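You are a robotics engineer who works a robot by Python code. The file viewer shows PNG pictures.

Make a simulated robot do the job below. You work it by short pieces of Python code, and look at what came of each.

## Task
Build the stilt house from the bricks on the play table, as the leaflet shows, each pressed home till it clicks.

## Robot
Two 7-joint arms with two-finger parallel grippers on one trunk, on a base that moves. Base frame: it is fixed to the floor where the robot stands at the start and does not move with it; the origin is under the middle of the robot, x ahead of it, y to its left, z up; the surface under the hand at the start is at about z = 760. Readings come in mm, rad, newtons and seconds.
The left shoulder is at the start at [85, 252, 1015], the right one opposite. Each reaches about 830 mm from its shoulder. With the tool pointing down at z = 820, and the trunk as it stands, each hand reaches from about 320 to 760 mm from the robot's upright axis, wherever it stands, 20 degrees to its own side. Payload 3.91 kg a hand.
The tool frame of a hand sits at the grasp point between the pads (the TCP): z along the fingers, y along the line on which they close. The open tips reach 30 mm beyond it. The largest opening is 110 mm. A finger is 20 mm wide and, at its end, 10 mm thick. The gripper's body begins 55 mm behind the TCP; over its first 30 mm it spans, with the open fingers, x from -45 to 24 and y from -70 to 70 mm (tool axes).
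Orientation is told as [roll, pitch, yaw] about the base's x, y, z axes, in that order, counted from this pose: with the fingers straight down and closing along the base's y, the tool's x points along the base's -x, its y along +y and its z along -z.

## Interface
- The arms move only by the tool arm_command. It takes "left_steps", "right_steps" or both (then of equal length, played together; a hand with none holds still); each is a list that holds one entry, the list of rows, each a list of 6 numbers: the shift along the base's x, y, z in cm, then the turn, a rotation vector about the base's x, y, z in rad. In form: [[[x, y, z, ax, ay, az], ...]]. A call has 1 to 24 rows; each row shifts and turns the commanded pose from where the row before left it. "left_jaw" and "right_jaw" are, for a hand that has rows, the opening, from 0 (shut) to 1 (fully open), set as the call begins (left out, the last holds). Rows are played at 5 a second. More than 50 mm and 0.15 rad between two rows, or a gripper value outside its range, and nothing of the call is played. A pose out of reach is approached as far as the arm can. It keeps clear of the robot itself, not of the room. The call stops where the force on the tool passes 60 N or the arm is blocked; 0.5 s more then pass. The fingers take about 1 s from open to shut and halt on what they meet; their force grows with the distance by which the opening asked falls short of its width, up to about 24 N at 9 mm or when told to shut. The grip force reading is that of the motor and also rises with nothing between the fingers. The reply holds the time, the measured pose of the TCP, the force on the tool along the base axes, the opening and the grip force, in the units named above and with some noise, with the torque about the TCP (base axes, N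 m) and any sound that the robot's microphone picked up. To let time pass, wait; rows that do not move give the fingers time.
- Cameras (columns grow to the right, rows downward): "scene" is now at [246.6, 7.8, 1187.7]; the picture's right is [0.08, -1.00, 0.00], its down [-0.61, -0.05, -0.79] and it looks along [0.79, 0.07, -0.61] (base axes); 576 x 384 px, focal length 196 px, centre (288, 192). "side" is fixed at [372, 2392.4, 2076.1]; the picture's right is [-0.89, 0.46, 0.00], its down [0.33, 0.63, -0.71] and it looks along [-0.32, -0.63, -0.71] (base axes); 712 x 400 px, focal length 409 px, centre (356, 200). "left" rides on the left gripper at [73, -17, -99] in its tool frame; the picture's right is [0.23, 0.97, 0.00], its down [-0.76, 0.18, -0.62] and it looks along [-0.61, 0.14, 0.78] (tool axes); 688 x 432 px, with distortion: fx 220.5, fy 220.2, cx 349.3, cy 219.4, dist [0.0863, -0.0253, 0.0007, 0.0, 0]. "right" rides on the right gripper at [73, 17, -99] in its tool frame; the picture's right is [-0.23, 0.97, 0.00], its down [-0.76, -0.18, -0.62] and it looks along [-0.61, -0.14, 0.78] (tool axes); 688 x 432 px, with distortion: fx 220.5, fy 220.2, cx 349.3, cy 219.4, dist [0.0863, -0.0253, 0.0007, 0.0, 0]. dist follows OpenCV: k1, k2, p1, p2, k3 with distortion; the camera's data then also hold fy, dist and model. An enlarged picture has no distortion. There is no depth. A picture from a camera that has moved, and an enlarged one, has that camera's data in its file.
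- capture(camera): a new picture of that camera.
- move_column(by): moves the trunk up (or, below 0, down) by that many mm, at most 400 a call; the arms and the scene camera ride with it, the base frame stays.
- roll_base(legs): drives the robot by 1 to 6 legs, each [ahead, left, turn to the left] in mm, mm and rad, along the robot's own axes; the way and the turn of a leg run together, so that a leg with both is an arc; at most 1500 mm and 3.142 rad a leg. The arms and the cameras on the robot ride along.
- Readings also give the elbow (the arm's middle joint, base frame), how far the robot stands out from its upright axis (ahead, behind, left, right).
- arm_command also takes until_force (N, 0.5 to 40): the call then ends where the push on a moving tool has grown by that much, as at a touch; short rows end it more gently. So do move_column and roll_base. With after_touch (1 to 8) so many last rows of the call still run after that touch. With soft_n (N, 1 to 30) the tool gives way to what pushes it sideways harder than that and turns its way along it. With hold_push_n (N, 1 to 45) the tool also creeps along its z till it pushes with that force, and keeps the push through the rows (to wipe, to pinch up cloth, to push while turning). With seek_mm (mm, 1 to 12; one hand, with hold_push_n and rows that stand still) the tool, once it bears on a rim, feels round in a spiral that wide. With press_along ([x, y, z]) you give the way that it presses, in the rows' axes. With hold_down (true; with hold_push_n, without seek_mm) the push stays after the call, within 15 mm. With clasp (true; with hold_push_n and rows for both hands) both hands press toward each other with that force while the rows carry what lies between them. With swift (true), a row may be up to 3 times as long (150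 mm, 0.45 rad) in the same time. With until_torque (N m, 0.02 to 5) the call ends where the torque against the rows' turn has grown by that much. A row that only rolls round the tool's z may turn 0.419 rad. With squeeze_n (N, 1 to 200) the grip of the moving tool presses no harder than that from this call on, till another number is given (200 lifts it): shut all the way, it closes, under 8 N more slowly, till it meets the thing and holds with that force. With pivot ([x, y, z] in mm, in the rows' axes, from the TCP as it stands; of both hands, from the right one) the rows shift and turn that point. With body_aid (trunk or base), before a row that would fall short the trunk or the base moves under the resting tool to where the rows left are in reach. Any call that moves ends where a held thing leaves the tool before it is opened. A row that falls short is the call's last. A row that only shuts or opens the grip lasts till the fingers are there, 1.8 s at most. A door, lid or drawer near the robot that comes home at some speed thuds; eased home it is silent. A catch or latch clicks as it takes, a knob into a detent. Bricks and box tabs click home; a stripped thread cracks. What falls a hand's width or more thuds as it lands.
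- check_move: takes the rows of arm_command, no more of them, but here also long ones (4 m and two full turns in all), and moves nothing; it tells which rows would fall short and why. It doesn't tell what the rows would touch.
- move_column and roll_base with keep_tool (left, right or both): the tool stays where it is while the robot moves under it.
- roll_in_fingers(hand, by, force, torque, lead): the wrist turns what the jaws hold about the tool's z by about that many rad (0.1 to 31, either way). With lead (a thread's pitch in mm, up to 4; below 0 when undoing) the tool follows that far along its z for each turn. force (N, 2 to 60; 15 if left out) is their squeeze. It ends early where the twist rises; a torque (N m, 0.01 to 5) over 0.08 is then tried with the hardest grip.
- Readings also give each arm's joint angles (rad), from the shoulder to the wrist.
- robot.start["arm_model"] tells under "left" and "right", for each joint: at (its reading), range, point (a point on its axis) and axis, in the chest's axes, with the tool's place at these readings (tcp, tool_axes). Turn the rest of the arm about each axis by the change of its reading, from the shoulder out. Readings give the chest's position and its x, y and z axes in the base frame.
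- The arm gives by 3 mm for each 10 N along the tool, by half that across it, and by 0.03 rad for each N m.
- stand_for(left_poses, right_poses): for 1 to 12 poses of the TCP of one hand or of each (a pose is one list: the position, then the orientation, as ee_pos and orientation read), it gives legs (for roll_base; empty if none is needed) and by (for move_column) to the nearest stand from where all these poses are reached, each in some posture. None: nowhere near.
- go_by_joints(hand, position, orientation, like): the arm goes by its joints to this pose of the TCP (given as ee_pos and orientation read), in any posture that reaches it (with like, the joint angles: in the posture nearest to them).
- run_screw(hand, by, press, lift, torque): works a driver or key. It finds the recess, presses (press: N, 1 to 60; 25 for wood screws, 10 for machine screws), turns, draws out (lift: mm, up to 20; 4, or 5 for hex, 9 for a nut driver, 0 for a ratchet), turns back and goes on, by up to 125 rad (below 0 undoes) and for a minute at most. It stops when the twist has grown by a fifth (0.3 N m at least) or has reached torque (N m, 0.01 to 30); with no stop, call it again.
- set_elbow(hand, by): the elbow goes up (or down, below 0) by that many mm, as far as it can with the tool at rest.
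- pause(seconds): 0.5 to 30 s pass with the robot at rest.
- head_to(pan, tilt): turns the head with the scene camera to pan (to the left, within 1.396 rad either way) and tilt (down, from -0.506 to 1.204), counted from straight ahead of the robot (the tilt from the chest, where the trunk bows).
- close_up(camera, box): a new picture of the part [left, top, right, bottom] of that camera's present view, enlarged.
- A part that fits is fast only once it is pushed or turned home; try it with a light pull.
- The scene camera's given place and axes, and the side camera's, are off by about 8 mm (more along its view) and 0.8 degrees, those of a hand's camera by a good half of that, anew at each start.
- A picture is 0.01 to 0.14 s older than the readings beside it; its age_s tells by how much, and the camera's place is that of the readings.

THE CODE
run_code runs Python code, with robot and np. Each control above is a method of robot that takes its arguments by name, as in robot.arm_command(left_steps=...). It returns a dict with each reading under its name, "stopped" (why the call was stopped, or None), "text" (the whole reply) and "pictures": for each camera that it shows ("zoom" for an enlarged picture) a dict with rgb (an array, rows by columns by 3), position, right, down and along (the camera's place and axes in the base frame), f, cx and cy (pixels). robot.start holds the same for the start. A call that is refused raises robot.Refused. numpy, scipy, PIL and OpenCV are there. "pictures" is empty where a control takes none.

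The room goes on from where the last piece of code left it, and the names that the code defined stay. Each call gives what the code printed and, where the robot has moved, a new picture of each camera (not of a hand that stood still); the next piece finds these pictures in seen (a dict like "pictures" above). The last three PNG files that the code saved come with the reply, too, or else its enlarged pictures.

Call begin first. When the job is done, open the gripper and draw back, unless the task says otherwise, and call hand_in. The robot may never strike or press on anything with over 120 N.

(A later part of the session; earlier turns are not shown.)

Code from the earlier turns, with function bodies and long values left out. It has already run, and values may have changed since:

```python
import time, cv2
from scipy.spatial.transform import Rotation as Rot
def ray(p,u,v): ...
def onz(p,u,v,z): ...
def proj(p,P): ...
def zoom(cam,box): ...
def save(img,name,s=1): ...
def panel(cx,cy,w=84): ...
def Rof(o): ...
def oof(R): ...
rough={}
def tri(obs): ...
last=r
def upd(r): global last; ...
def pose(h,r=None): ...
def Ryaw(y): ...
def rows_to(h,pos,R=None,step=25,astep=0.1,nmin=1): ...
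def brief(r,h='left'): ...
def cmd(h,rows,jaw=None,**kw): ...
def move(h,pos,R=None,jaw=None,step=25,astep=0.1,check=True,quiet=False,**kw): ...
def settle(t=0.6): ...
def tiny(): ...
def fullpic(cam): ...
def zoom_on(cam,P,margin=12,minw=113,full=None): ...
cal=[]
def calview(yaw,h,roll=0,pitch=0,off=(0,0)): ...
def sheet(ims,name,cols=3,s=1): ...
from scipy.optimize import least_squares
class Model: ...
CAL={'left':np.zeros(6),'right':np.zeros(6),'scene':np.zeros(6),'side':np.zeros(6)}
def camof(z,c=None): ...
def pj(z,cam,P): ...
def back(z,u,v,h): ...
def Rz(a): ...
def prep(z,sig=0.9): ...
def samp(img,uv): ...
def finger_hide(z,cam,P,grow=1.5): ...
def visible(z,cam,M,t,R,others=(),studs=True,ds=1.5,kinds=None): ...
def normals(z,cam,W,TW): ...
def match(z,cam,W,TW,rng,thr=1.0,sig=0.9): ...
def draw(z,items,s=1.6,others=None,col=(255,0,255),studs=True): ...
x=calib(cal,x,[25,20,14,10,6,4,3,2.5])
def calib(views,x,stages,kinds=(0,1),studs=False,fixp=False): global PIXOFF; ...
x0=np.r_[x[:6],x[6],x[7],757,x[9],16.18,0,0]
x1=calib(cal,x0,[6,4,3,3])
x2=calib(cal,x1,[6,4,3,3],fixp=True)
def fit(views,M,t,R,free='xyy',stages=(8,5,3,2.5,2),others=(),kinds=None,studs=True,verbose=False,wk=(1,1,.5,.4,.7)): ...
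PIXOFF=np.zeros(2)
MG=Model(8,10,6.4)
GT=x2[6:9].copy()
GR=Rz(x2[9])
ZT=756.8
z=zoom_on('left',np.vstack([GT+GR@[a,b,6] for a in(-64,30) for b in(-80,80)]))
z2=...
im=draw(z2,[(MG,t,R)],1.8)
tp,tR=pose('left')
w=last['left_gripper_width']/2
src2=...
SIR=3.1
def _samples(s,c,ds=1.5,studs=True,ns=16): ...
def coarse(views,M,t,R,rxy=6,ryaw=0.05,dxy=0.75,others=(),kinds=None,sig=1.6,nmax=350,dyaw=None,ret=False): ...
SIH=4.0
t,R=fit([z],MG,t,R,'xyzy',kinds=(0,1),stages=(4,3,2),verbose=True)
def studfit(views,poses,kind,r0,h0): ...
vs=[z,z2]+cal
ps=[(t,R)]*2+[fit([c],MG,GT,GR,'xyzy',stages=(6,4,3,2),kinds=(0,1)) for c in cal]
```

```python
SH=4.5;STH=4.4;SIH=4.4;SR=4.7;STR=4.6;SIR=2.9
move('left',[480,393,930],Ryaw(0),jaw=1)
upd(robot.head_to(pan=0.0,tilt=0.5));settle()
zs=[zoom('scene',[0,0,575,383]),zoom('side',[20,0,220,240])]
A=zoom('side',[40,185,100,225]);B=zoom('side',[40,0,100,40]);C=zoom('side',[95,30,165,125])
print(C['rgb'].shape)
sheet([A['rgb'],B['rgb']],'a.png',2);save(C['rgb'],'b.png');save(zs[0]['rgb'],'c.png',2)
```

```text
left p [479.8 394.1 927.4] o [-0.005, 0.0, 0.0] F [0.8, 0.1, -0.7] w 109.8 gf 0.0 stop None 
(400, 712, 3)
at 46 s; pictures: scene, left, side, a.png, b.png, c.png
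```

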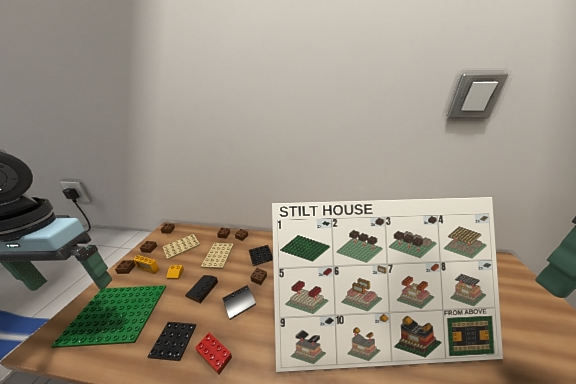

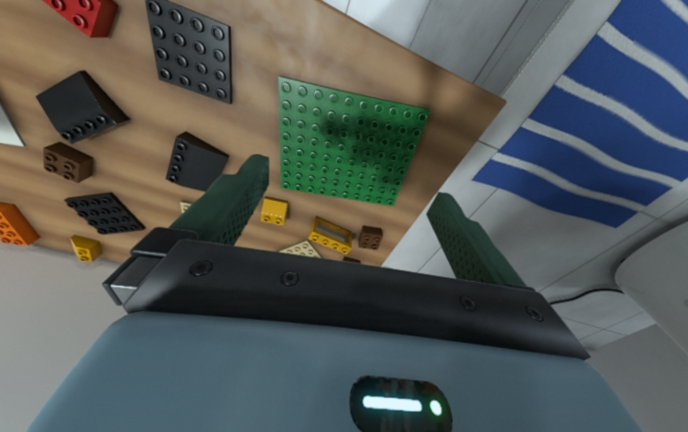

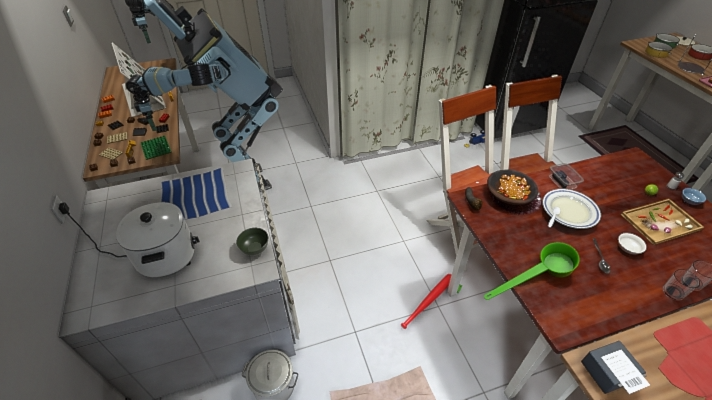

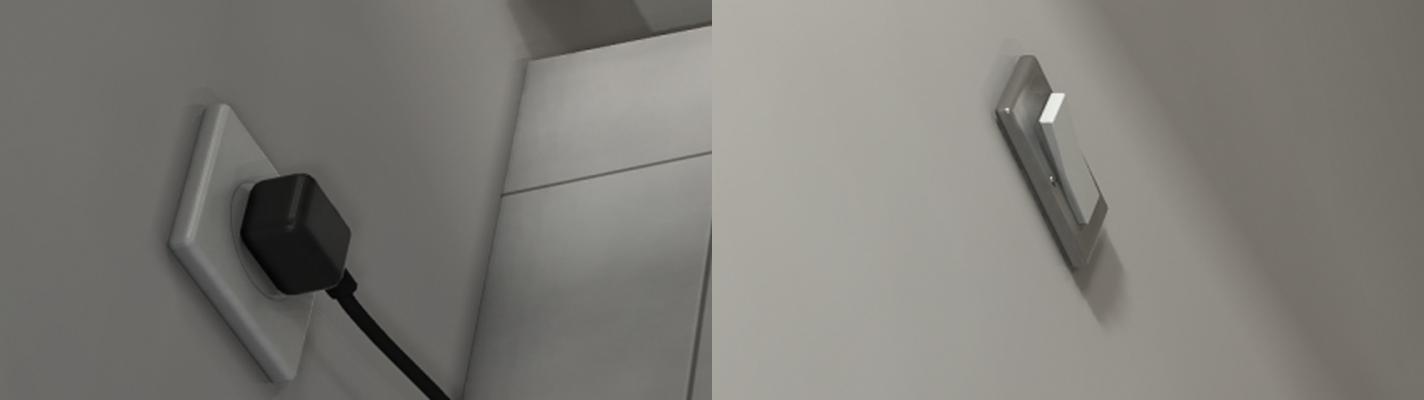

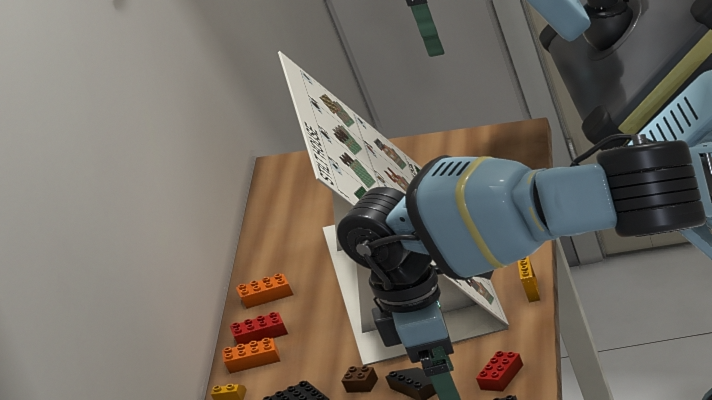

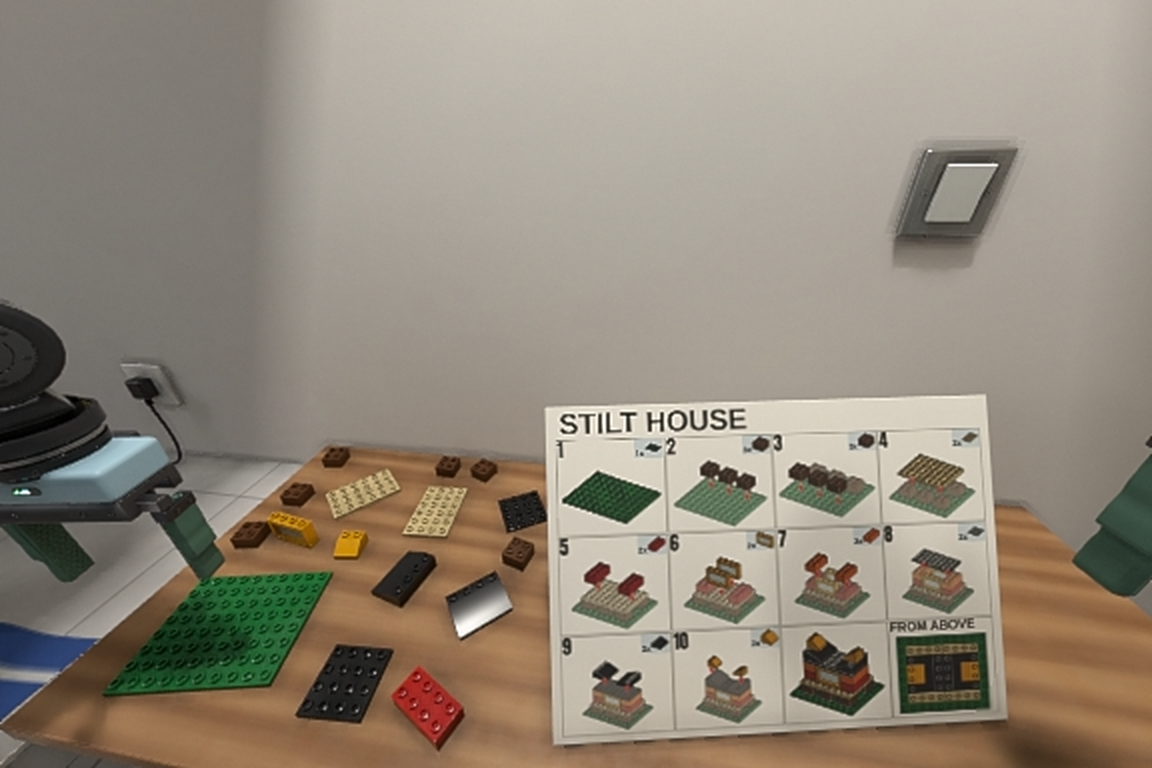

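```python
zc=zs[0]
# re-aim the fixed side camera and the scene camera using the green plate as a known mark
zsd=zoom('side',[125,128,185,168]);zsd['cam']='side'
t,R=coarse([zsd],MG,GT+[6,16,0],GR,14,0.03,dxy=1.5,kinds=(0,1));t,R=fit([zsd],MG,t,R,kinds=(0,1),verbose=True)
def reaim(z,name,seenP,trueP):
    o,Rc=camof(z);a=Rc.T@(seenP-o);b=Rc.T@(trueP-o);a/=np.linalg.norm(a);b/=np.linalg.norm(b)
    CAL[name][3:]+=np.cross(a,b)
reaim(zsd,'side',t,GT)
zsc=zoom('scene',[40,270,180,363]);zsc['cam']='scene'
t,R=coarse([zsc],MG,GT,GR,14,0.03,dxy=1.5,kinds=(0,1));t,R=fit([zsc],MG,t,R,kinds=(0,1),verbose=True)
def tri2(obs):
    A=np.zeros((3,3));b=np.zeros(3);L=[]
    for z,c,u,v in obs:
        o,Rc=camof(z,CAL[c]);d=Rc@[(u-z['cx'])/z['f'],(v-z['cy'])/z['f'],1];d/=np.linalg.norm(d);M=np.eye(3)-np.outer(d,d);A+=M;b+=M@o;L.append((M,o))
    P=np.linalg.solve(A,b);return P,[round(float(np.linalg.norm(M@(P-o))),1) for M,o in L]
print('leaf TL',tri2([(zc,'scene',545/2,406/2),(C,'side',317,179)]))
print('leaf TR',tri2([(zc,'scene',985/2,395/2),(C,'side',280,52)]))
print('leaf BL',tri2([(zc,'scene',554/2,743/2),(C,'side',508,325)]))
print('switch TL',tri2([(zc,'scene',926/2,149/2),(B,'side',997-712,112)]))
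print('switch TR',tri2([(zc,'scene',1017/2,149/2),(B,'side',1024-712,56)]))
print('socket TL',tri2([(zc,'scene',120/2,363/2),(A,'side',170,243)]))
print('table back right',tri2([(zc,'scene',1025/2,504/2),(C,'side',255,157)]))
C['cam']='side'
for k,uv in dict(br=(255,157),b2=(206,398),fr=(549,119),stl=(363,364),str=(324,227)).items(): print(k,back(C,*uv,ZT))
for k,uv in dict(or1=(262,284),red2=(257,321),or2=(249,349),ys2=(227,389)).items(): print(k,back(C,*uv,ZT+20))
tiny()
```

```text
fit [518.29 405.45 756.8 ] [0.   0.   0.04] n 336 med px 0.57
fit [505.25 380.83 756.8 ] [0.   0.   0.05] n 203 med px 0.21
leaf TL (array([ 548.12,   28.48, 1021.13]), [0.6, 0.6])
leaf TR (array([ 555.52, -364.95, 1029.81]), [2.2, 2.2])
leaf BL (array([400.24,  20.84, 763.05]), [3.1, 3.1])
switch TL (array([ 722.83, -363.05, 1230.39]), [7.5, 7.5])
switch TR (array([ 708.94, -444.68, 1230.54]), [8.4, 8.4])
socket TL (array([915.82, 844.62, 898.74]), [11.0, 11.0])
table back right (array([ 670.92, -653.24,  774.56]), [2.2, 2.2])
br [ 673.74 -689.47  756.8 ]
b2 [784.02  11.51 756.8 ]
fr [ 230.27 -608.34  756.8 ]
stl [589.36  21.93 756.8 ]
str [ 598.39 -399.42  756.8 ]
or1 [ 689.96 -225.14  776.8 ]
red2 [ 703.93 -123.05  776.8 ]
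or2 [719.06 -52.14 776.8 ]
ys2 [751.98  37.77 776.8 ]
at 46 s; pictures: t.png
```

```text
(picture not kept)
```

```python
for d in ([0,0,10],[-5,0,10],[-5,5,10],[-8,0,5],[0,-5,10],[-5,-5,5]):
    print(d,robot.check_move(right_steps=[[[d[0]/4,d[1]/4,d[2]/4,0,0,0]]*4])['text'])
for d,w in (([-5,-5,5],[0,-0.5,0]),([-5,-8,5],[-0.4,0,0]),([-5,-8,5],[0.4,0,0]),([-5,-8,5],[0,0.4,0])):
    print(d,w,robot.check_move(right_steps=[[[d[0]/6,d[1]/6,d[2]/6,w[0]/6,w[1]/6,w[2]/6]]*6])['text'])
r=robot.stand_for(left_poses=[[803,432,790,0,-0.25,-0.16],[763,164,790,0,-0.25,-0.16],[510,393,800,0,0,0],[510,393,900,0,0,0],[430,150,790,0,0,0]])
print(r['text'])
```

```text
[0, 0, 10] right hand would fall short: row 2, 3, 4 (row 2: joint 1, 6 at its end (1 is at the shoulder); short by 21.0 mm and 0.0 rad; another posture of the arm reaches the last pose; with body_aid the robot looks for a place from which the rows are in reach)
[-5, 0, 10] right hand would fall short: row 2, 3, 4 (row 2: joint 1, 6 at its end (1 is at the shoulder); short by 28.0 mm and 0.0 rad; another posture of the arm reaches the last pose; with body_aid the robot looks for a place from which the rows are in reach)
[-5, 5, 10] right hand would fall short: row 2, 3, 4 (row 2: joint 1, 6 at its end (1 is at the shoulder); short by 12.0 mm and 0.0 rad; another posture of the arm reaches the last pose; with body_aid the robot looks for a place from which the rows are in reach)
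[-8, 0, 5] right hand would fall short: row 2, 3, 4 (row 2: joint 1, 6 at its end (1 is at the shoulder); short by 12.0 mm and 0.0 rad; another posture of the arm reaches the last pose; with body_aid the robot looks for a place from which the rows are in reach)
[0, -5, 10] right hand would fall short: row 1, 2, 3, 4 (row 1: joint 1, 6 at its end (1 is at the shoulder); short by 5.0 mm and 0.0 rad; another posture of the arm reaches the last pose; with body_aid the robot looks for a place from which the rows are in reach)
[-5, -5, 5] right hand would fall short: row 2, 3, 4 (row 2: joint 1, 6 at its end (1 is at the shoulder); short by 20.0 mm and 0.0 rad; another posture of the arm reaches the last pose; with body_aid the robot looks for a place from which the rows are in reach)
[-5, -5, 5] [0, -0.5, 0] every row is in reach
[-5, -8, 5] [-0.4, 0, 0] right hand would fall short: row 1, 2, 3, 4, 5, 6 (row 1: joint 1, 6 at its end (1 is at the shoulder); short by 4.0 mm and 0.017 rad; another posture of the arm reaches the last pose; with body_aid the robot looks for a place from which the rows are in reach)
[-5, -8, 5] [0.4, 0, 0] right hand would fall short: row 5, 6 (row 5: joint 1, 6 at its end (1 is at the shoulder); short by 20.0 mm and 0.07 rad; another posture of the arm reaches the last pose; with body_aid the robot looks for a place from which the rows are in reach)
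[-5, -8, 5] [0, 0.4, 0] right hand would fall short: row 2, 3, 4, 5, 6 (row 2: joint 1, 6 at its end (1 is at the shoulder); short by 20.0 mm and 0.07 rad; another posture of the arm reaches the last pose; with body_aid the robot looks for a place from which the rows are in reach)
legs: [[150.0, 75.0, 0.0]]
by: 0.0
at 46 s; pictures: scene, side
```

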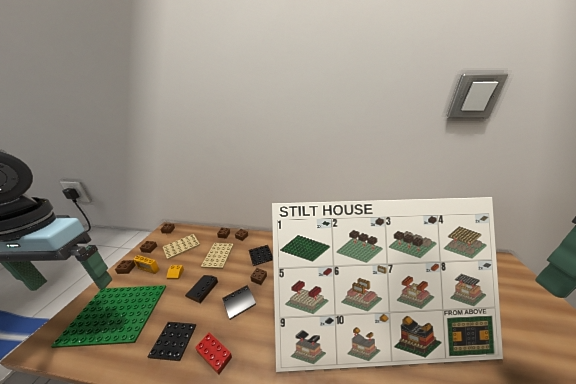

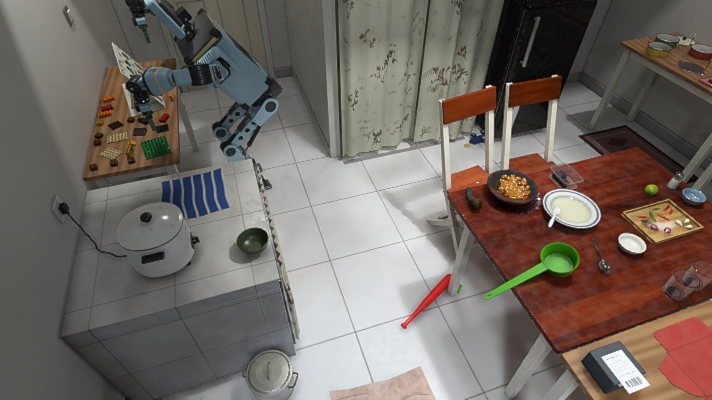

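```python
for d,w in (([-11,-6,4],[0,-0.6,0]),([-8,-5,5],[0,-0.6,0]),([-5,-5,5],[0,-0.5,0])):
    rows=[[d[0]/8,d[1]/8,d[2]/8,w[0]/8,w[1]/8,w[2]/8]]*8
    if 'every row' in robot.check_move(right_steps=[rows])['text']:
        brief(cmd('right',rows),'right');break
r=upd(robot.roll_base(legs=[[150,30,0]]));print(r['text'])
upd(robot.head_to(pan=0.6,tilt=0.8));
```

```text
right p [ 253.3 -380.5 1102.1] o [0.002, -0.602, 0.0] F [-0.6, 0.0, 0.1] w 109.9 gf 0.0 stop None 
time: 50.0
left_ee_pos: [629.2, 424.4, 928.1]
left_orientation: [-0.003, 0.0, -0.002]
left_force: [-0.3, -0.1, -0.8]
left_moment: [0.0, -0.02, -0.05]
left_gripper_width: 109.8
left_finger_force: 0.1
left_joint angles: [0.051, 2.117, 0.565, 1.854, 2.0, -1.389, 0.539]
left_elbow: [354.8, 554.6, 1162.7]
right_ee_pos: [402.8, -349.8, 1100.6]
right_orientation: [0.004, -0.604, -0.004]
right_force: [-0.4, 0.0, -0.2]
right_moment: [-0.02, 0.01, 0.0]
right_gripper_width: 109.9
right_finger_force: 0.1
right_joint angles: [2.976, 1.611, -1.059, 2.428, -1.002, 2.012, -2.194]
right_elbow: [228.7, -556.5, 1034.8]
trunk travel left (down, up): [-276.0, 239.0]
robot x, y, heading: [150.2, 31.5, -0.001]
stands out: [531.0, 319.0, 608.0, 654.0]
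chest position: [217.5, 31.6, 1027.5]
chest axes: [[0.8205, -0.0011, -0.5716], [0.0014, 1.0, 0.0], [0.5716, -0.0008, 0.8205]]
head pan, tilt: [0.0, 0.499]
at 51 s; pictures: scene, right, left, side
```

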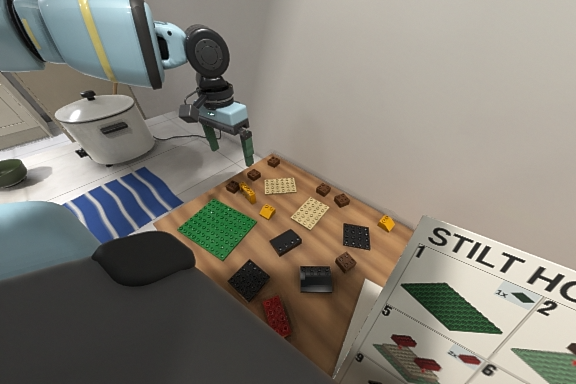

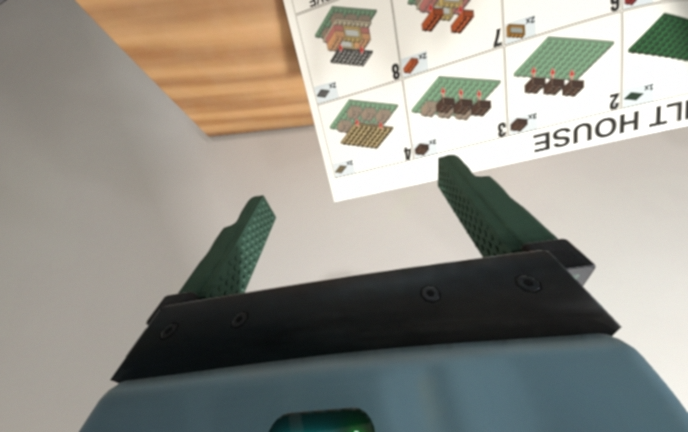

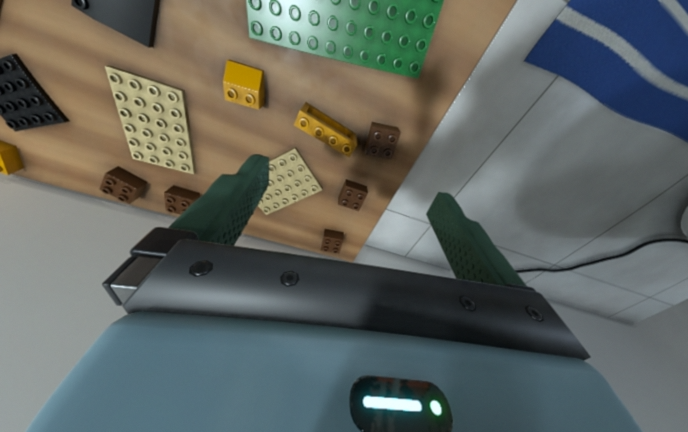

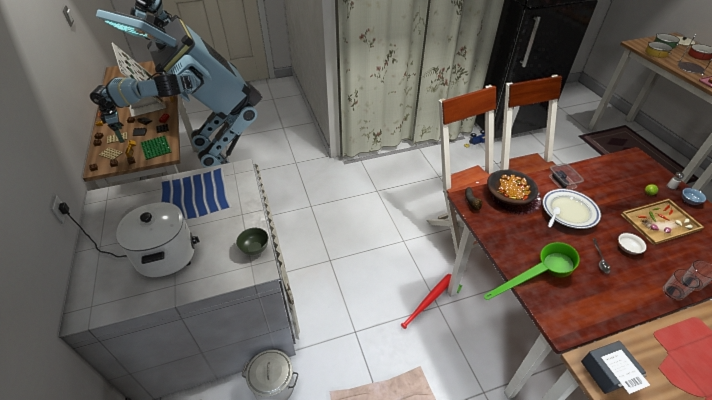

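```python
MOD=dict(br=Model(2,2,19.2),red=Model(2,4,19.2),tan=Model(4,6,6.4),bp=Model(4,4,6.4),win=Model(1,4,38.4),bs=Model(3,4,19.2,True),ys=Model(2,2,19.2,True))
MOD['or']=MOD['red']
def typ(n): return n.rstrip('ABCDEF12')
def corners(M,t,R,top=4.5): 
    V=M.V.copy();V[V[:,2]>0,2]+=top;return V@R.T+t
loose={}
def search(views,M,t,rxy=14,sym=np.pi,others=()):
    best=(-1,)
    for a in np.arange(0,sym,0.1):
        b=coarse(views,M,t,Rz(a),rxy,0,dxy=1.5,sig=3.0,nmax=160,ret=True,others=others)
        if b[0]>best[0]: best=b
    t,R=coarse(views,M,best[1],best[2],2.5,0.09,others=others)
    return fit(views,M,t,R,stages=(5,3,2.5),others=others)
SYM=dict(br=np.pi/2,bp=np.pi/2,red=np.pi,tan=np.pi,win=np.pi,bs=2*np.pi,ys=2*np.pi);SYM['or']=np.pi
def yawof(R): return float(np.arctan2(R[1,0],R[0,0]))
def survey(names,h='left'):
    f=fullpic(h);ims=[]
    for n in names:
        M=MOD[typ(n)];t=np.r_[rough[n][:2]+[-6,-14],ZT];r=np.hypot(M.a,M.b)+10
        z=zoom_on(h,np.array([t+[a,b,c] for a in(-r,r) for b in(-r,r) for c in(0,M.h)]),margin=2,full=f)
        t,R=search([z],M,t,sym=SYM[typ(n)]);loose[n]=(M,t,R);print(n,t,round(yawof(R),3))
        ims.append(draw(z,[loose[n]],1.0))
    return ims
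t0=time.time()
move('left',[640,410,915],Ryaw(0));settle()
ims=survey(['brC','brD','brE','win1','ys1','tan2'])
move('left',[650,205,915],Ryaw(0));settle()
ims+=survey(['brA','brB','tan1','bp2','brF','ys2'])
print(time.time()-t0)
sheet(ims,'a.png',4,0.6)
```

```text
left p [641.6 410.9 914.7] o [-0.003, 0.002, -0.002] F [0.4, 0.0, 0.4] w 109.8 gf 0.0 stop None 
Traceback (most recent call last):
  File "code20", line 27, in <module>
    ims=survey(['brC','brD','brE','win1','ys1','tan2'])
  File "code20", line 22, in survey
    t,R=search([z],M,t,sym=SYM[typ(n)]);loose[n]=(M,t,R);print(n,t,round(yawof(R),3))
        ~~~~~~^^^^^^^^^^^^^^^^^^^^^^^^^
  File "code20", line 14, in search
    return fit(views,M,t,R,stages=(5,3,2.5),others=others)
  File "code13", line 35, in fit
    data.append((z,cam,P[ok],q[ok],n[ok],np.array(wk)[K[ok]]*np.clip(g[ok]/4,0.3,1)))
                                         ~~~~~~~~~~~~^^^^^^^
IndexError: index 5 is out of bounds for axis 0 with size 5
at 53 s; pictures: scene, left, side, 148_zoom.png
```

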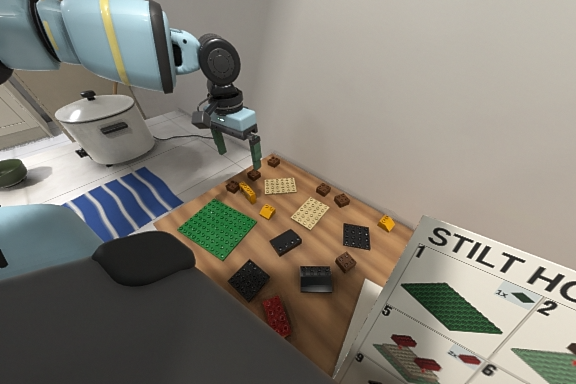

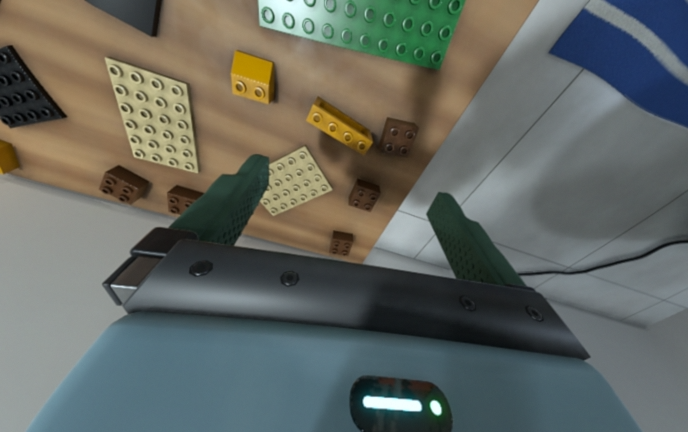

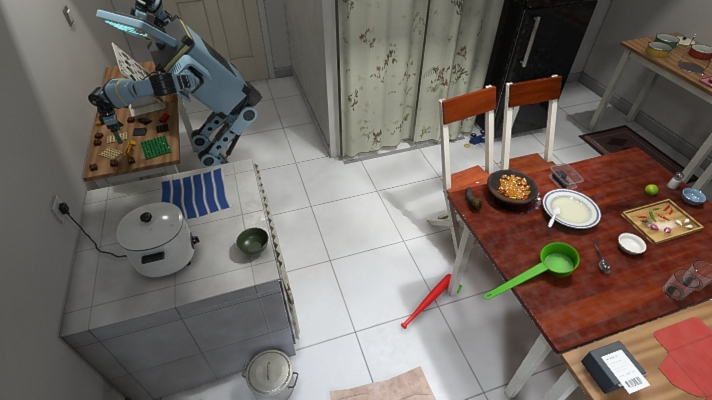

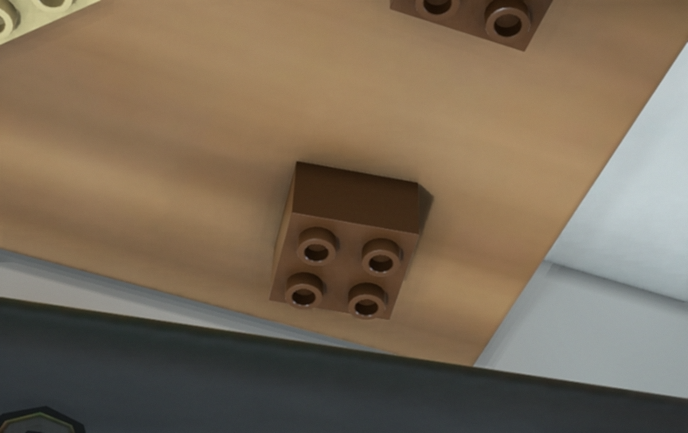

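```python
d=list(fit.__defaults__);d[-1]=(1,1,.4,.2,.7,.6);fit.__defaults__=tuple(d)
t0=time.time()
ims=survey(['brC','brD','brE','win1','ys1','tan2'])
move('left',[650,205,915],Ryaw(0));settle()
ims+=survey(['brA','brB','tan1','bp2','brF','ys2'])
print(time.time()-t0)
sheet(ims,'a.png',4,0.6)
```

```text
brC [806.92 432.17 756.8 ] -0.01
brD [714.41 444.16 756.8 ] 1.433
brE [635.27 459.9  756.8 ] 0.03
win1 [634.15 397.2  756.8 ] 2.832
ys1 [615.21 310.54 756.8 ] 3.122
tan2 [723.27 345.24 756.8 ] 0.69
left p [650.8 203.6 913.7] o [0.0, 0.003, 0.0] F [-0.2, -0.3, -0.4] w 109.8 gf 0.1 stop None 
brA [765.65 158.66 756.8 ] 1.033
brB [775.73 222.67 756.8 ] 1.402
tan1 [680.29 213.93 756.8 ] 1.492
bp2 [678.66  82.93 756.8 ] 0.368
brF [596.02  78.95 756.8 ] 1.142
ys2 [747.34  35.26 756.8 ] -2.847
36.01305937767029
at 55 s; pictures: scene, left, side, a.png
```

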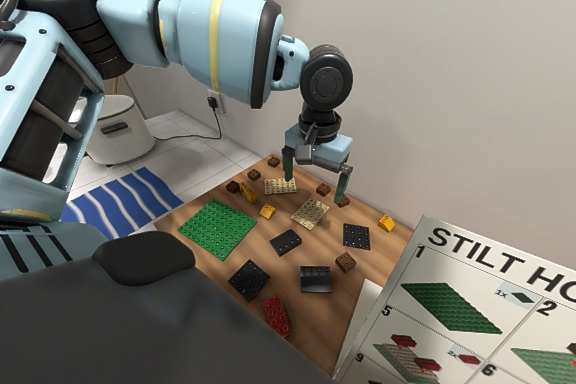

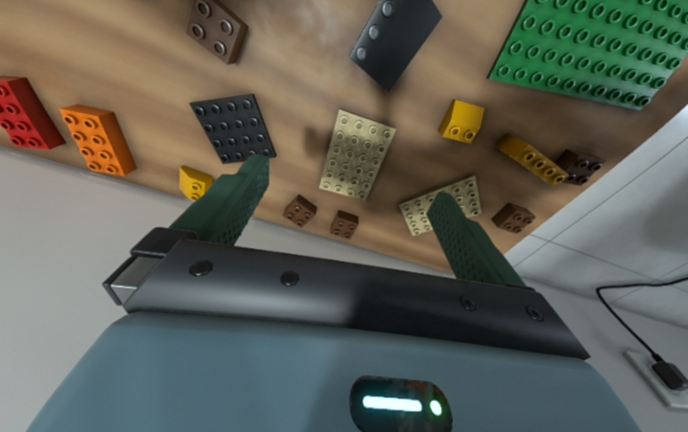

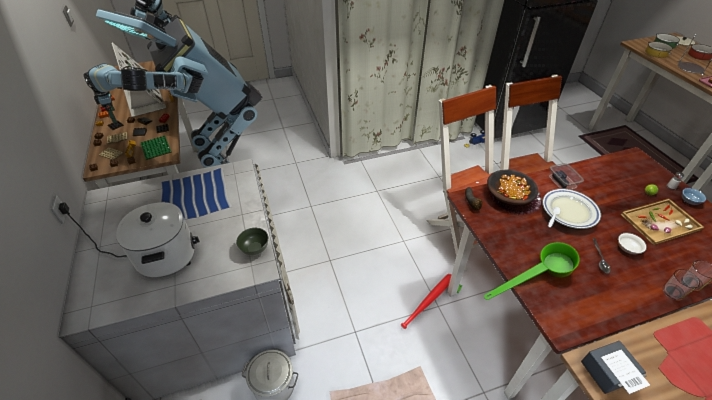

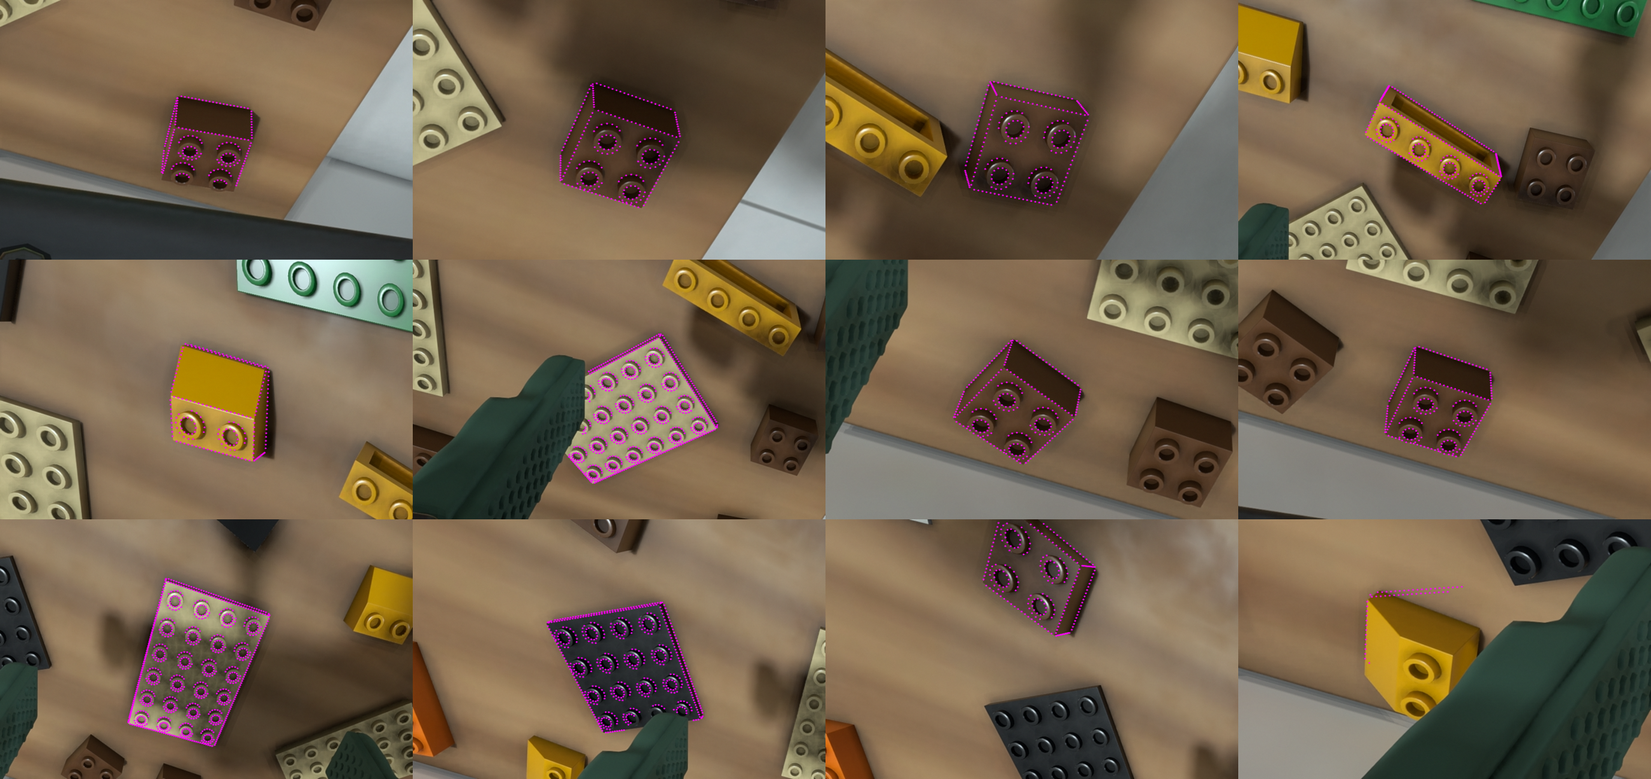

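```python
move('left',[660,150,915],Ryaw(0));settle()
ims=survey(['ys2','or2','red2'])
move('left',[520,200,915],Ryaw(0));settle()
ims+=survey(['bs1','bs2','brF'])
move('left',[450,230,915],Ryaw(0));settle()
ims+=survey(['bp1','red1'])
sheet(ims,'a.png',4,0.6)
```

```text
Traceback (most recent call last):
  File "code22", line 2, in <module>
    move('left',[660,150,915],Ryaw(0));settle()
    ~~~~^^^^^^^^^^^^^^^^^^^^^^^^^^^^^^
  File "code8", line 28, in move
    if 'every row is in reach' not in t: raise RuntimeError(t)
                                         ^^^^^^^^^^^^^^^^^^^^^
RuntimeError: left hand would fall short: row 3 (row 3: joint 2 at its end (1 is at the shoulder); short by 14.0 mm and 0.0 rad; another posture of the arm reaches the last pose; with body_aid the robot looks for a place from which the rows are in reach)
at 55 s; pictures: scene, side
```

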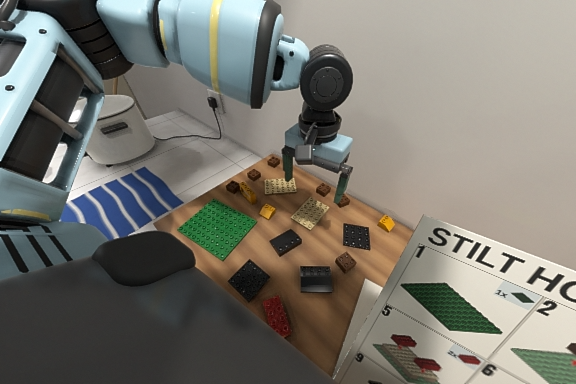

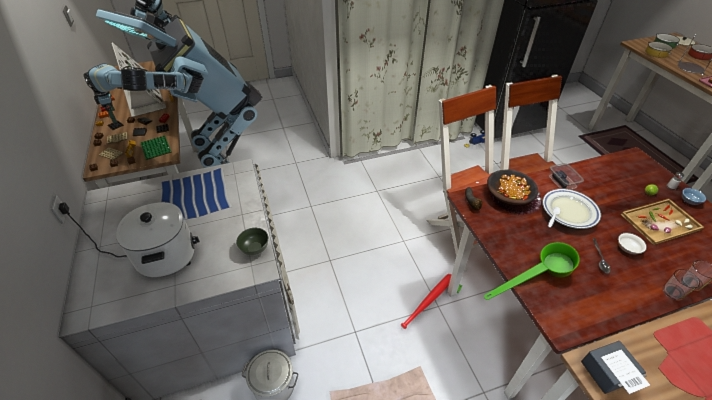

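```python
AM=robot.start['arm_model']
def chest(r=None):
    r=r or last
    return np.array(r['chest position']),np.array(r['chest axes']).T
def fk(h,q,ch=None):
    m=AM[h];c,Rc=ch or chest();R=np.eye(3);t=np.zeros(3);pts=[];ax=[]
    for i in range(7):
        p=np.array(m['point'][i]);a=np.array(m['axis'][i]);a=a/np.linalg.norm(a)
        pts.append(R@p+t);ax.append(R@a)
        Ri=Rot.from_rotvec(a*(q[i]-m['at'][i])).as_matrix();t=t+R@(p-Ri@p);R=R@Ri
    return c+Rc@(R@np.array(m['tcp'])+t),Rc@R@np.array(m['tool_axes']).T,np.array(pts)@Rc.T+c,np.array(ax)@Rc.T
def ik(h,pos,R,q0,ch=None,it=60):
    q=np.array(q0,float);lo,hi=np.array(AM[h]['range']).T;lo=lo+0.03;hi=hi-0.03
    for k in range(it):
        p,Rt,pts,ax=fk(h,q,ch);e=np.r_[(pos-p)/300,Rot.from_matrix(R@Rt.T).as_rotvec()]
        if np.linalg.norm(e)<1e-3: return q
        J=np.r_[np.cross(ax,p-pts).T/300,ax.T];act=np.ones(7)
        for _ in range(3):
            Ja=J*act;dq=Ja.T@np.linalg.solve(Ja@Ja.T+0.002*np.eye(6),e)
            bad=((q<=lo)&(dq<0))|((q>=hi)&(dq>0))
            if not bad.any(): break
            act[bad]=0
        q=np.clip(q+dq*min(1,0.4/(np.abs(dq).max()+1e-9)),lo,hi)
    return None
print(last['text'])
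p,R,pts,ax=fk('left',last['left_joint angles']);print(p,oof(R),pts)
def sols(h,pos,R,n=60,ch=None):
    lo,hi=np.array(AM[h]['range']).T;rs=np.random.RandomState(1);o=[]
    for i in range(n):
        q=ik(h,np.array(pos,float),R,rs.uniform(lo,hi),ch)
        if q is not None: o.append((float(np.minimum(q-lo,hi-q).min()),q,fk(h,q,ch)[2][3]))
    return sorted(o,key=lambda x:-x[0])
for pos,y in (([510,393,800],1.6),([510,393,900],1.6),([600,80,790],0),([430,150,790],0)):
    print(pos)
    for m,q,e in sols('left',pos,Ryaw(y))[:6]: print(round(m,2),q,e)
```

```text
time: 55.3
left_ee_pos: [649.6, 204.8, 915.0]
left_orientation: [-0.001, 0.004, 0.001]
left_force: [-0.2, 0.0, -0.3]
left_mean force: [0.0, -0.46, -0.04]
left_moment: [0.03, 0.02, -0.03]
left_gripper_width: 109.8
left_finger_force: 0.1
left_joint angles: [-0.354, 2.524, 1.052, 1.859, 2.012, -1.321, 1.058]
left_elbow: [480.0, 454.0, 1164.5]
right_ee_pos: [404.0, -350.9, 1100.2]
right_orientation: [0.004, -0.604, -0.004]
right_force: [-0.8, 0.5, 0.7]
right_mean force: [0.04, -0.13, -0.11]
right_moment: [0.02, 0.02, -0.01]
right_gripper_width: 109.9
right_finger_force: 0.0
right_joint angles: [2.976, 1.613, -1.059, 2.428, -1.002, 2.011, -2.194]
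right_elbow: [231.1, -551.9, 1034.2]
trunk travel left (down, up): [-276.0, 239.0]
robot x, y, heading: [150.5, 31.5, -0.001]
stands out: [550.0, 319.0, 499.0, 654.0]
chest position: [218.1, 30.7, 1028.8]
chest axes: [[0.8205, -0.0012, -0.5717], [0.0014, 1.0, 0.0], [0.5717, -0.0008, 0.8205]]
head pan, tilt: [0.602, 0.801]
[649.92 204.88 915.37] [-0.  0.  0.] [[ 234.76  212.68 1017.37]
 [ 234.86  282.68 1017.37]
 [ 301.76  340.37 1063.92]
 [ 478.67  453.82 1168.85]
 [ 550.67  381.4  1156.94]
 [ 650.09  205.05 1105.32]
 [ 650.03  205.03 1050.31]]
[510, 393, 800]
0.14 [ 1.17  1.43 -0.6   2.37  1.46 -1.63  2.48] [290.43 609.53 975.49]
0.14 [ 1.45  1.46 -0.91  2.37  1.47 -1.58  2.48] [291.42 611.02 991.61]
0.14 [ 1.85  1.48 -1.33  2.37  1.49 -1.53  2.49] [ 292.54  611.61 1005.21]
0.14 [ 0.91  1.32 -0.29  2.37  1.41 -1.75  2.46] [289.45 603.06 939.61]
0.14 [ 0.83  1.23 -0.17  2.37  1.38 -1.85  2.44] [290.09 594.29 910.03]
0.14 [ 1.83  1.48 -1.31  2.37  1.49 -1.53  2.49] [ 292.49  611.6  1004.7 ]
[510, 393, 900]
0.17 [ 0.51  1.95  0.19  2.34  1.9  -1.37  2.4 ] [ 277.67  589.64 1142.33]
0.17 [ 2.35  1.46 -1.47  2.34  1.77 -1.75  2.5 ] [ 298.89  610.38 1030.9 ]
0.17 [ 0.53  2.    0.15  2.34  1.93 -1.31  2.38] [ 276.35  583.01 1157.93]
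0.17 [ 2.1   1.46 -1.22  2.34  1.76 -1.77  2.5 ] [ 301.12  610.17 1022.7 ]
0.17 [ 0.46  1.88  0.28  2.34  1.87 -1.44  2.42] [ 280.43  597.09 1121.03]
0.17 [ 0.52  1.98  0.17  2.34  1.91 -1.34  2.39] [ 277.    586.39 1150.27]
[600, 80, 790]
0.48 [ 2.48  0.31 -2.03  1.91  1.74 -1.15  1.49] [ 549.03  359.03 1101.94]
0.36 [ 1.99  0.4  -1.47  1.91 -1.73  1.65 -1.64] [548.22 383.79 960.24]
0.35 [ 1.98  0.4  -1.47  1.91  1.41 -1.66  1.5 ] [547.92 383.56 958.24]
0.32 [ 2.65  0.21 -2.22  1.91 -1.24  0.95 -1.7 ] [ 537.77  329.86 1150.43]
0.3 [ 2.66  0.2  -2.23  1.91  1.92 -0.93  1.43] [ 536.32  326.43 1154.82]
0.3 [ 1.93  0.39 -1.41  1.91  1.37 -1.71  1.49] [545.33 381.64 943.23]
[430, 150, 790]
at 55 s; pictures: none, as the robot has not moved
```

```python
move('left',[560,393,930],Ryaw(0));settle()
q0=np.array(last['left_joint angles']);print(q0)
qb=ik('left',np.array([560,393,900.]),Ryaw(0),[2.2,1.3,-1.4,2.2,1.7,-1.6,0.9]);print(qb)
for s in np.linspace(0,1,9):
    p,R,pts,ax=fk('left',q0+s*(qb-q0));print(p,oof(R),pts[3])
```

```text
left p [560.2 391.8 930.4] o [0.007, -0.007, -0.002] F [-0.4, 0.3, -0.1] w 109.8 gf 0.0 stop None 
[-0.05  1.88  0.89  2.15  1.88 -1.61  0.81]
[ 2.25  1.34 -1.39  2.17  1.72 -1.76  0.85]
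[560.79 392.04 930.43] [ 0.01 -0.01  0.  ] [ 326.24  592.33 1099.99]
[548.21 426.9  931.67] [ 0.01 -0.02  0.1 ] [ 293.77  601.4  1094.83]
[536.36 449.15 925.82] [-0.01 -0.02  0.18] [ 269.9   608.45 1078.68]
[529.15 457.76 915.04] [-0.05 -0.01  0.22] [ 257.84  613.09 1056.3 ]
[528.36 453.91 903.16] [-0.09  0.    0.22] [ 258.71  615.11 1033.3 ]
[533.38 440.72 894.  ] [-0.12  0.01  0.19] [ 271.28  614.5  1015.21]
[541.94 422.7  890.06] [-0.12  0.02  0.13] [ 292.25  611.45 1006.58]
[551.45 405.09 892.14] [-0.08  0.01  0.06] [ 316.78  606.32 1010.28]
[559.99 393.   900.01] [ 0.  0. -0.] [ 339.35  599.58 1027.02]
at 58 s; pictures: scene, left, side
```

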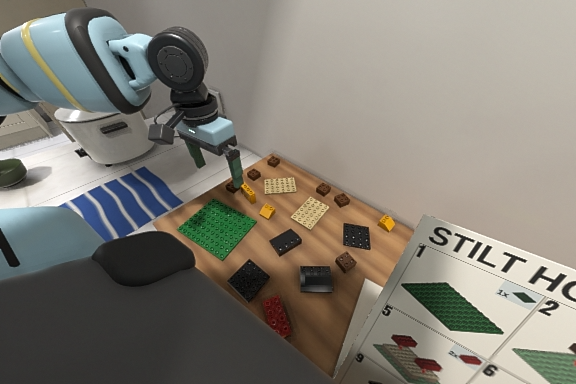

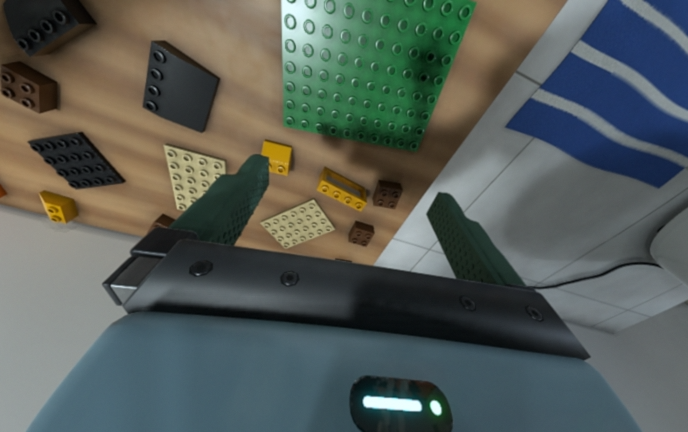

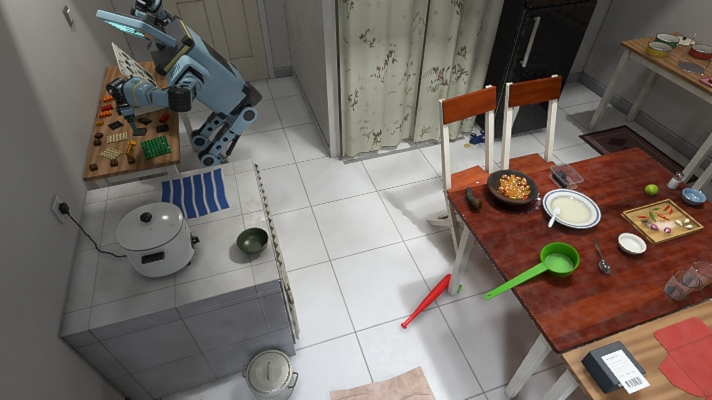

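```python
r=upd(robot.go_by_joints(hand='left',position=[560,393,915],orientation=[0,0,0],like=list(map(float,qb))));brief(r);print(r['left_joint angles'],r['left_elbow'])
r=upd(robot.move_column(by=80));print(r['text'])
move('left',[560,393,915],Ryaw(0))
move('left',[650,150,915],Ryaw(0));settle();print(last['left_joint angles'],last['left_elbow'])
ims=survey(['ys2','or2','red2'])
move('left',[540,220,915],Ryaw(0));settle();print(last['left_joint angles'],last['left_elbow'])
ims+=survey(['bs1','bs2','brF'])
sheet(ims,'a.png',3,0.6)
```

```text
left p [561.3 392.  915.3] o [0.002, 0.002, -0.002] F [-0.3, 1.1, -0.1] w 109.8 gf 0.1 stop None 
[2.115, 1.319, -1.218, 2.159, 1.726, -1.826, 0.855] [343.8, 597.5, 1024.0]
time: 65.2
left_ee_pos: [559.6, 393.9, 993.6]
left_orientation: [-0.001, -0.001, -0.001]
left_force: [-0.1, -0.5, -0.3]
left_moment: [0.03, 0.01, 0.0]
left_gripper_width: 109.8
left_finger_force: 0.0
left_joint angles: [1.621, 1.197, -0.717, 2.115, 1.639, -2.005, 0.86]
left_elbow: [358.5, 585.4, 1050.4]
right_ee_pos: [403.8, -352.5, 1180.7]
right_orientation: [0.006, -0.603, -0.004]
right_force: [-0.3, -0.3, 0.4]
right_moment: [-0.02, -0.01, 0.01]
right_gripper_width: 109.9
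right_finger_force: 0.0
right_joint angles: [2.065, 1.665, -0.319, 2.419, -1.042, 1.918, -2.255]
right_elbow: [196.4, -556.5, 1124.7]
trunk travel left (down, up): [-360.0, 154.0]
robot x, y, heading: [150.5, 31.5, -0.001]
stands out: [463.0, 303.0, 632.0, 656.0]
chest position: [204.2, 29.9, 1106.3]
chest axes: [[0.8657, -0.0012, -0.5006], [0.0014, 1.0, 0.0], [0.5006, -0.0007, 0.8657]]
head pan, tilt: [0.602, 0.801]
left p [559.2 389.4 915.7] o [-0.001, -0.001, -0.003] F [-0.1, -0.1, 0.2] w 109.8 gf 0.0 stop None 
left p [652.  152.6 916.1] o [0.005, 0.003, 0.007] F [0.7, 0.1, 0.5] w 109.8 gf 0.0 stop None 
[1.881, 0.52, -1.272, 1.775, 1.428, -1.798, 1.22] [522.8, 422.6, 1041.9]
Traceback (most recent call last):
  File "code25", line 6, in <module>
    ims=survey(['ys2','or2','red2'])
  File "code20", line 22, in survey
    t,R=search([z],M,t,sym=SYM[typ(n)]);loose[n]=(M,t,R);print(n,t,round(yawof(R),3))
        ~~~~~~^^^^^^^^^^^^^^^^^^^^^^^^^
  File "code20", line 14, in search
    return fit(views,M,t,R,stages=(5,3,2.5),others=others)
  File "code13", line 40, in fit
    w0=np.concatenate([d[5] for d in data]);y=np.zeros(len(idx));fs=max(0.6,rng/4)
ValueError: need at least one array to concatenate
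at 70 s; pictures: scene, right, left, side, 182_zoom.png
```

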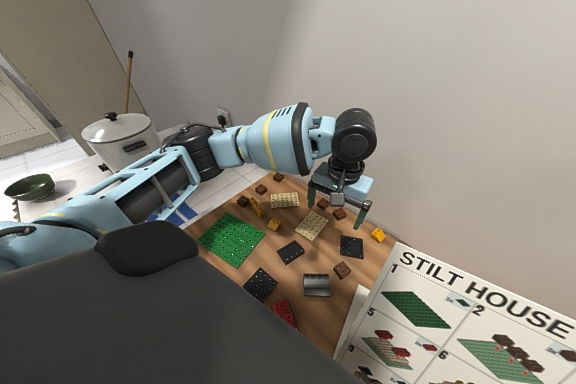

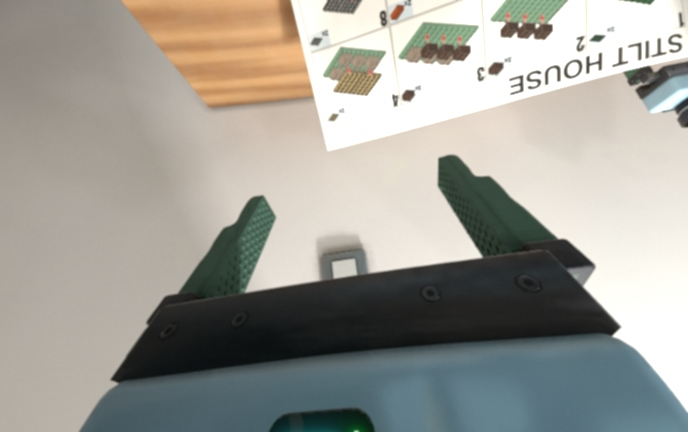

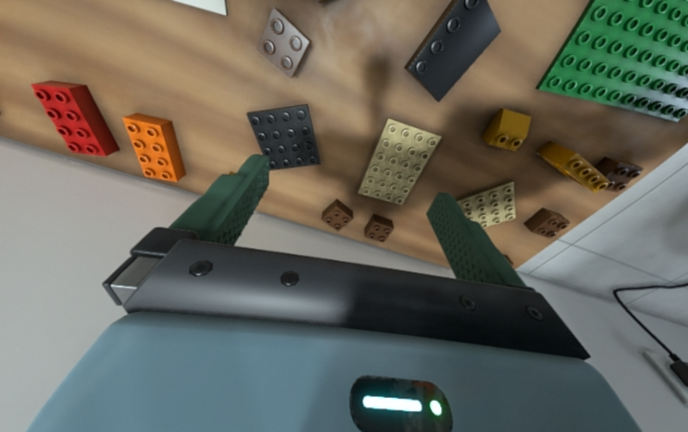

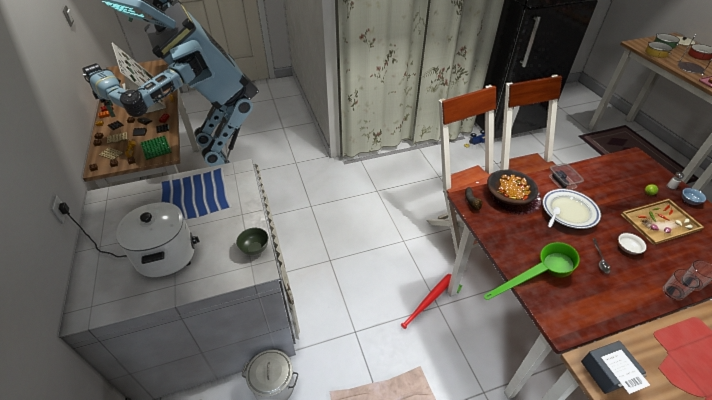

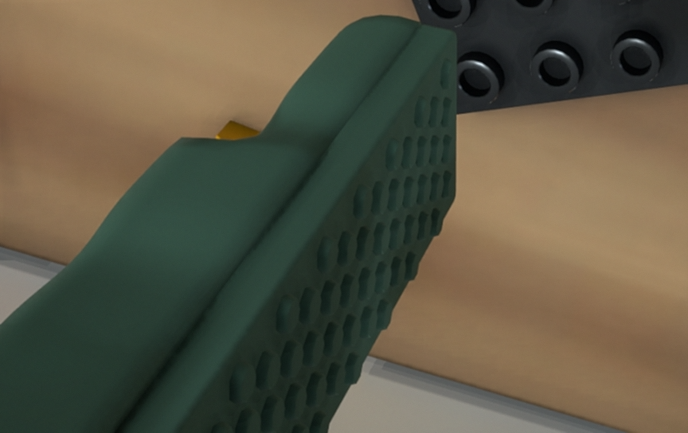

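```python
cmd('left',[[0]*6]*3,jaw=0.35);settle(1)
ims=survey(['ys2','or2','red2'])
move('left',[540,220,915],Ryaw(0),jaw=1);settle();print(last['left_joint angles'],last['left_elbow'])
ims+=survey(['bs1','bs2','brF'])
sheet(ims,'a.png',3,0.6)
```

```text
ys2 [758.07  44.03 756.8 ] 1.341
or2 [721.71 -51.16 756.8 ] 1.585
red2 [ 707.67 -116.51  756.8 ] 1.681
left p [539.1 220.2 914.1] o [-0.003, 0.0, -0.003] F [0.0, 1.3, 0.4] w 109.9 gf 0.1 stop None 
[1.861, 0.853, -1.288, 2.271, 1.525, -1.747, 1.388] [458.7, 515.1, 1053.0]
bs1 [568.47 220.1  756.8 ] 1.17
bs2 [528.23 116.51 756.8 ] -2.572
brF [597.88  78.36 756.8 ] 1.141
at 74 s; pictures: scene, left, side, a.png
```

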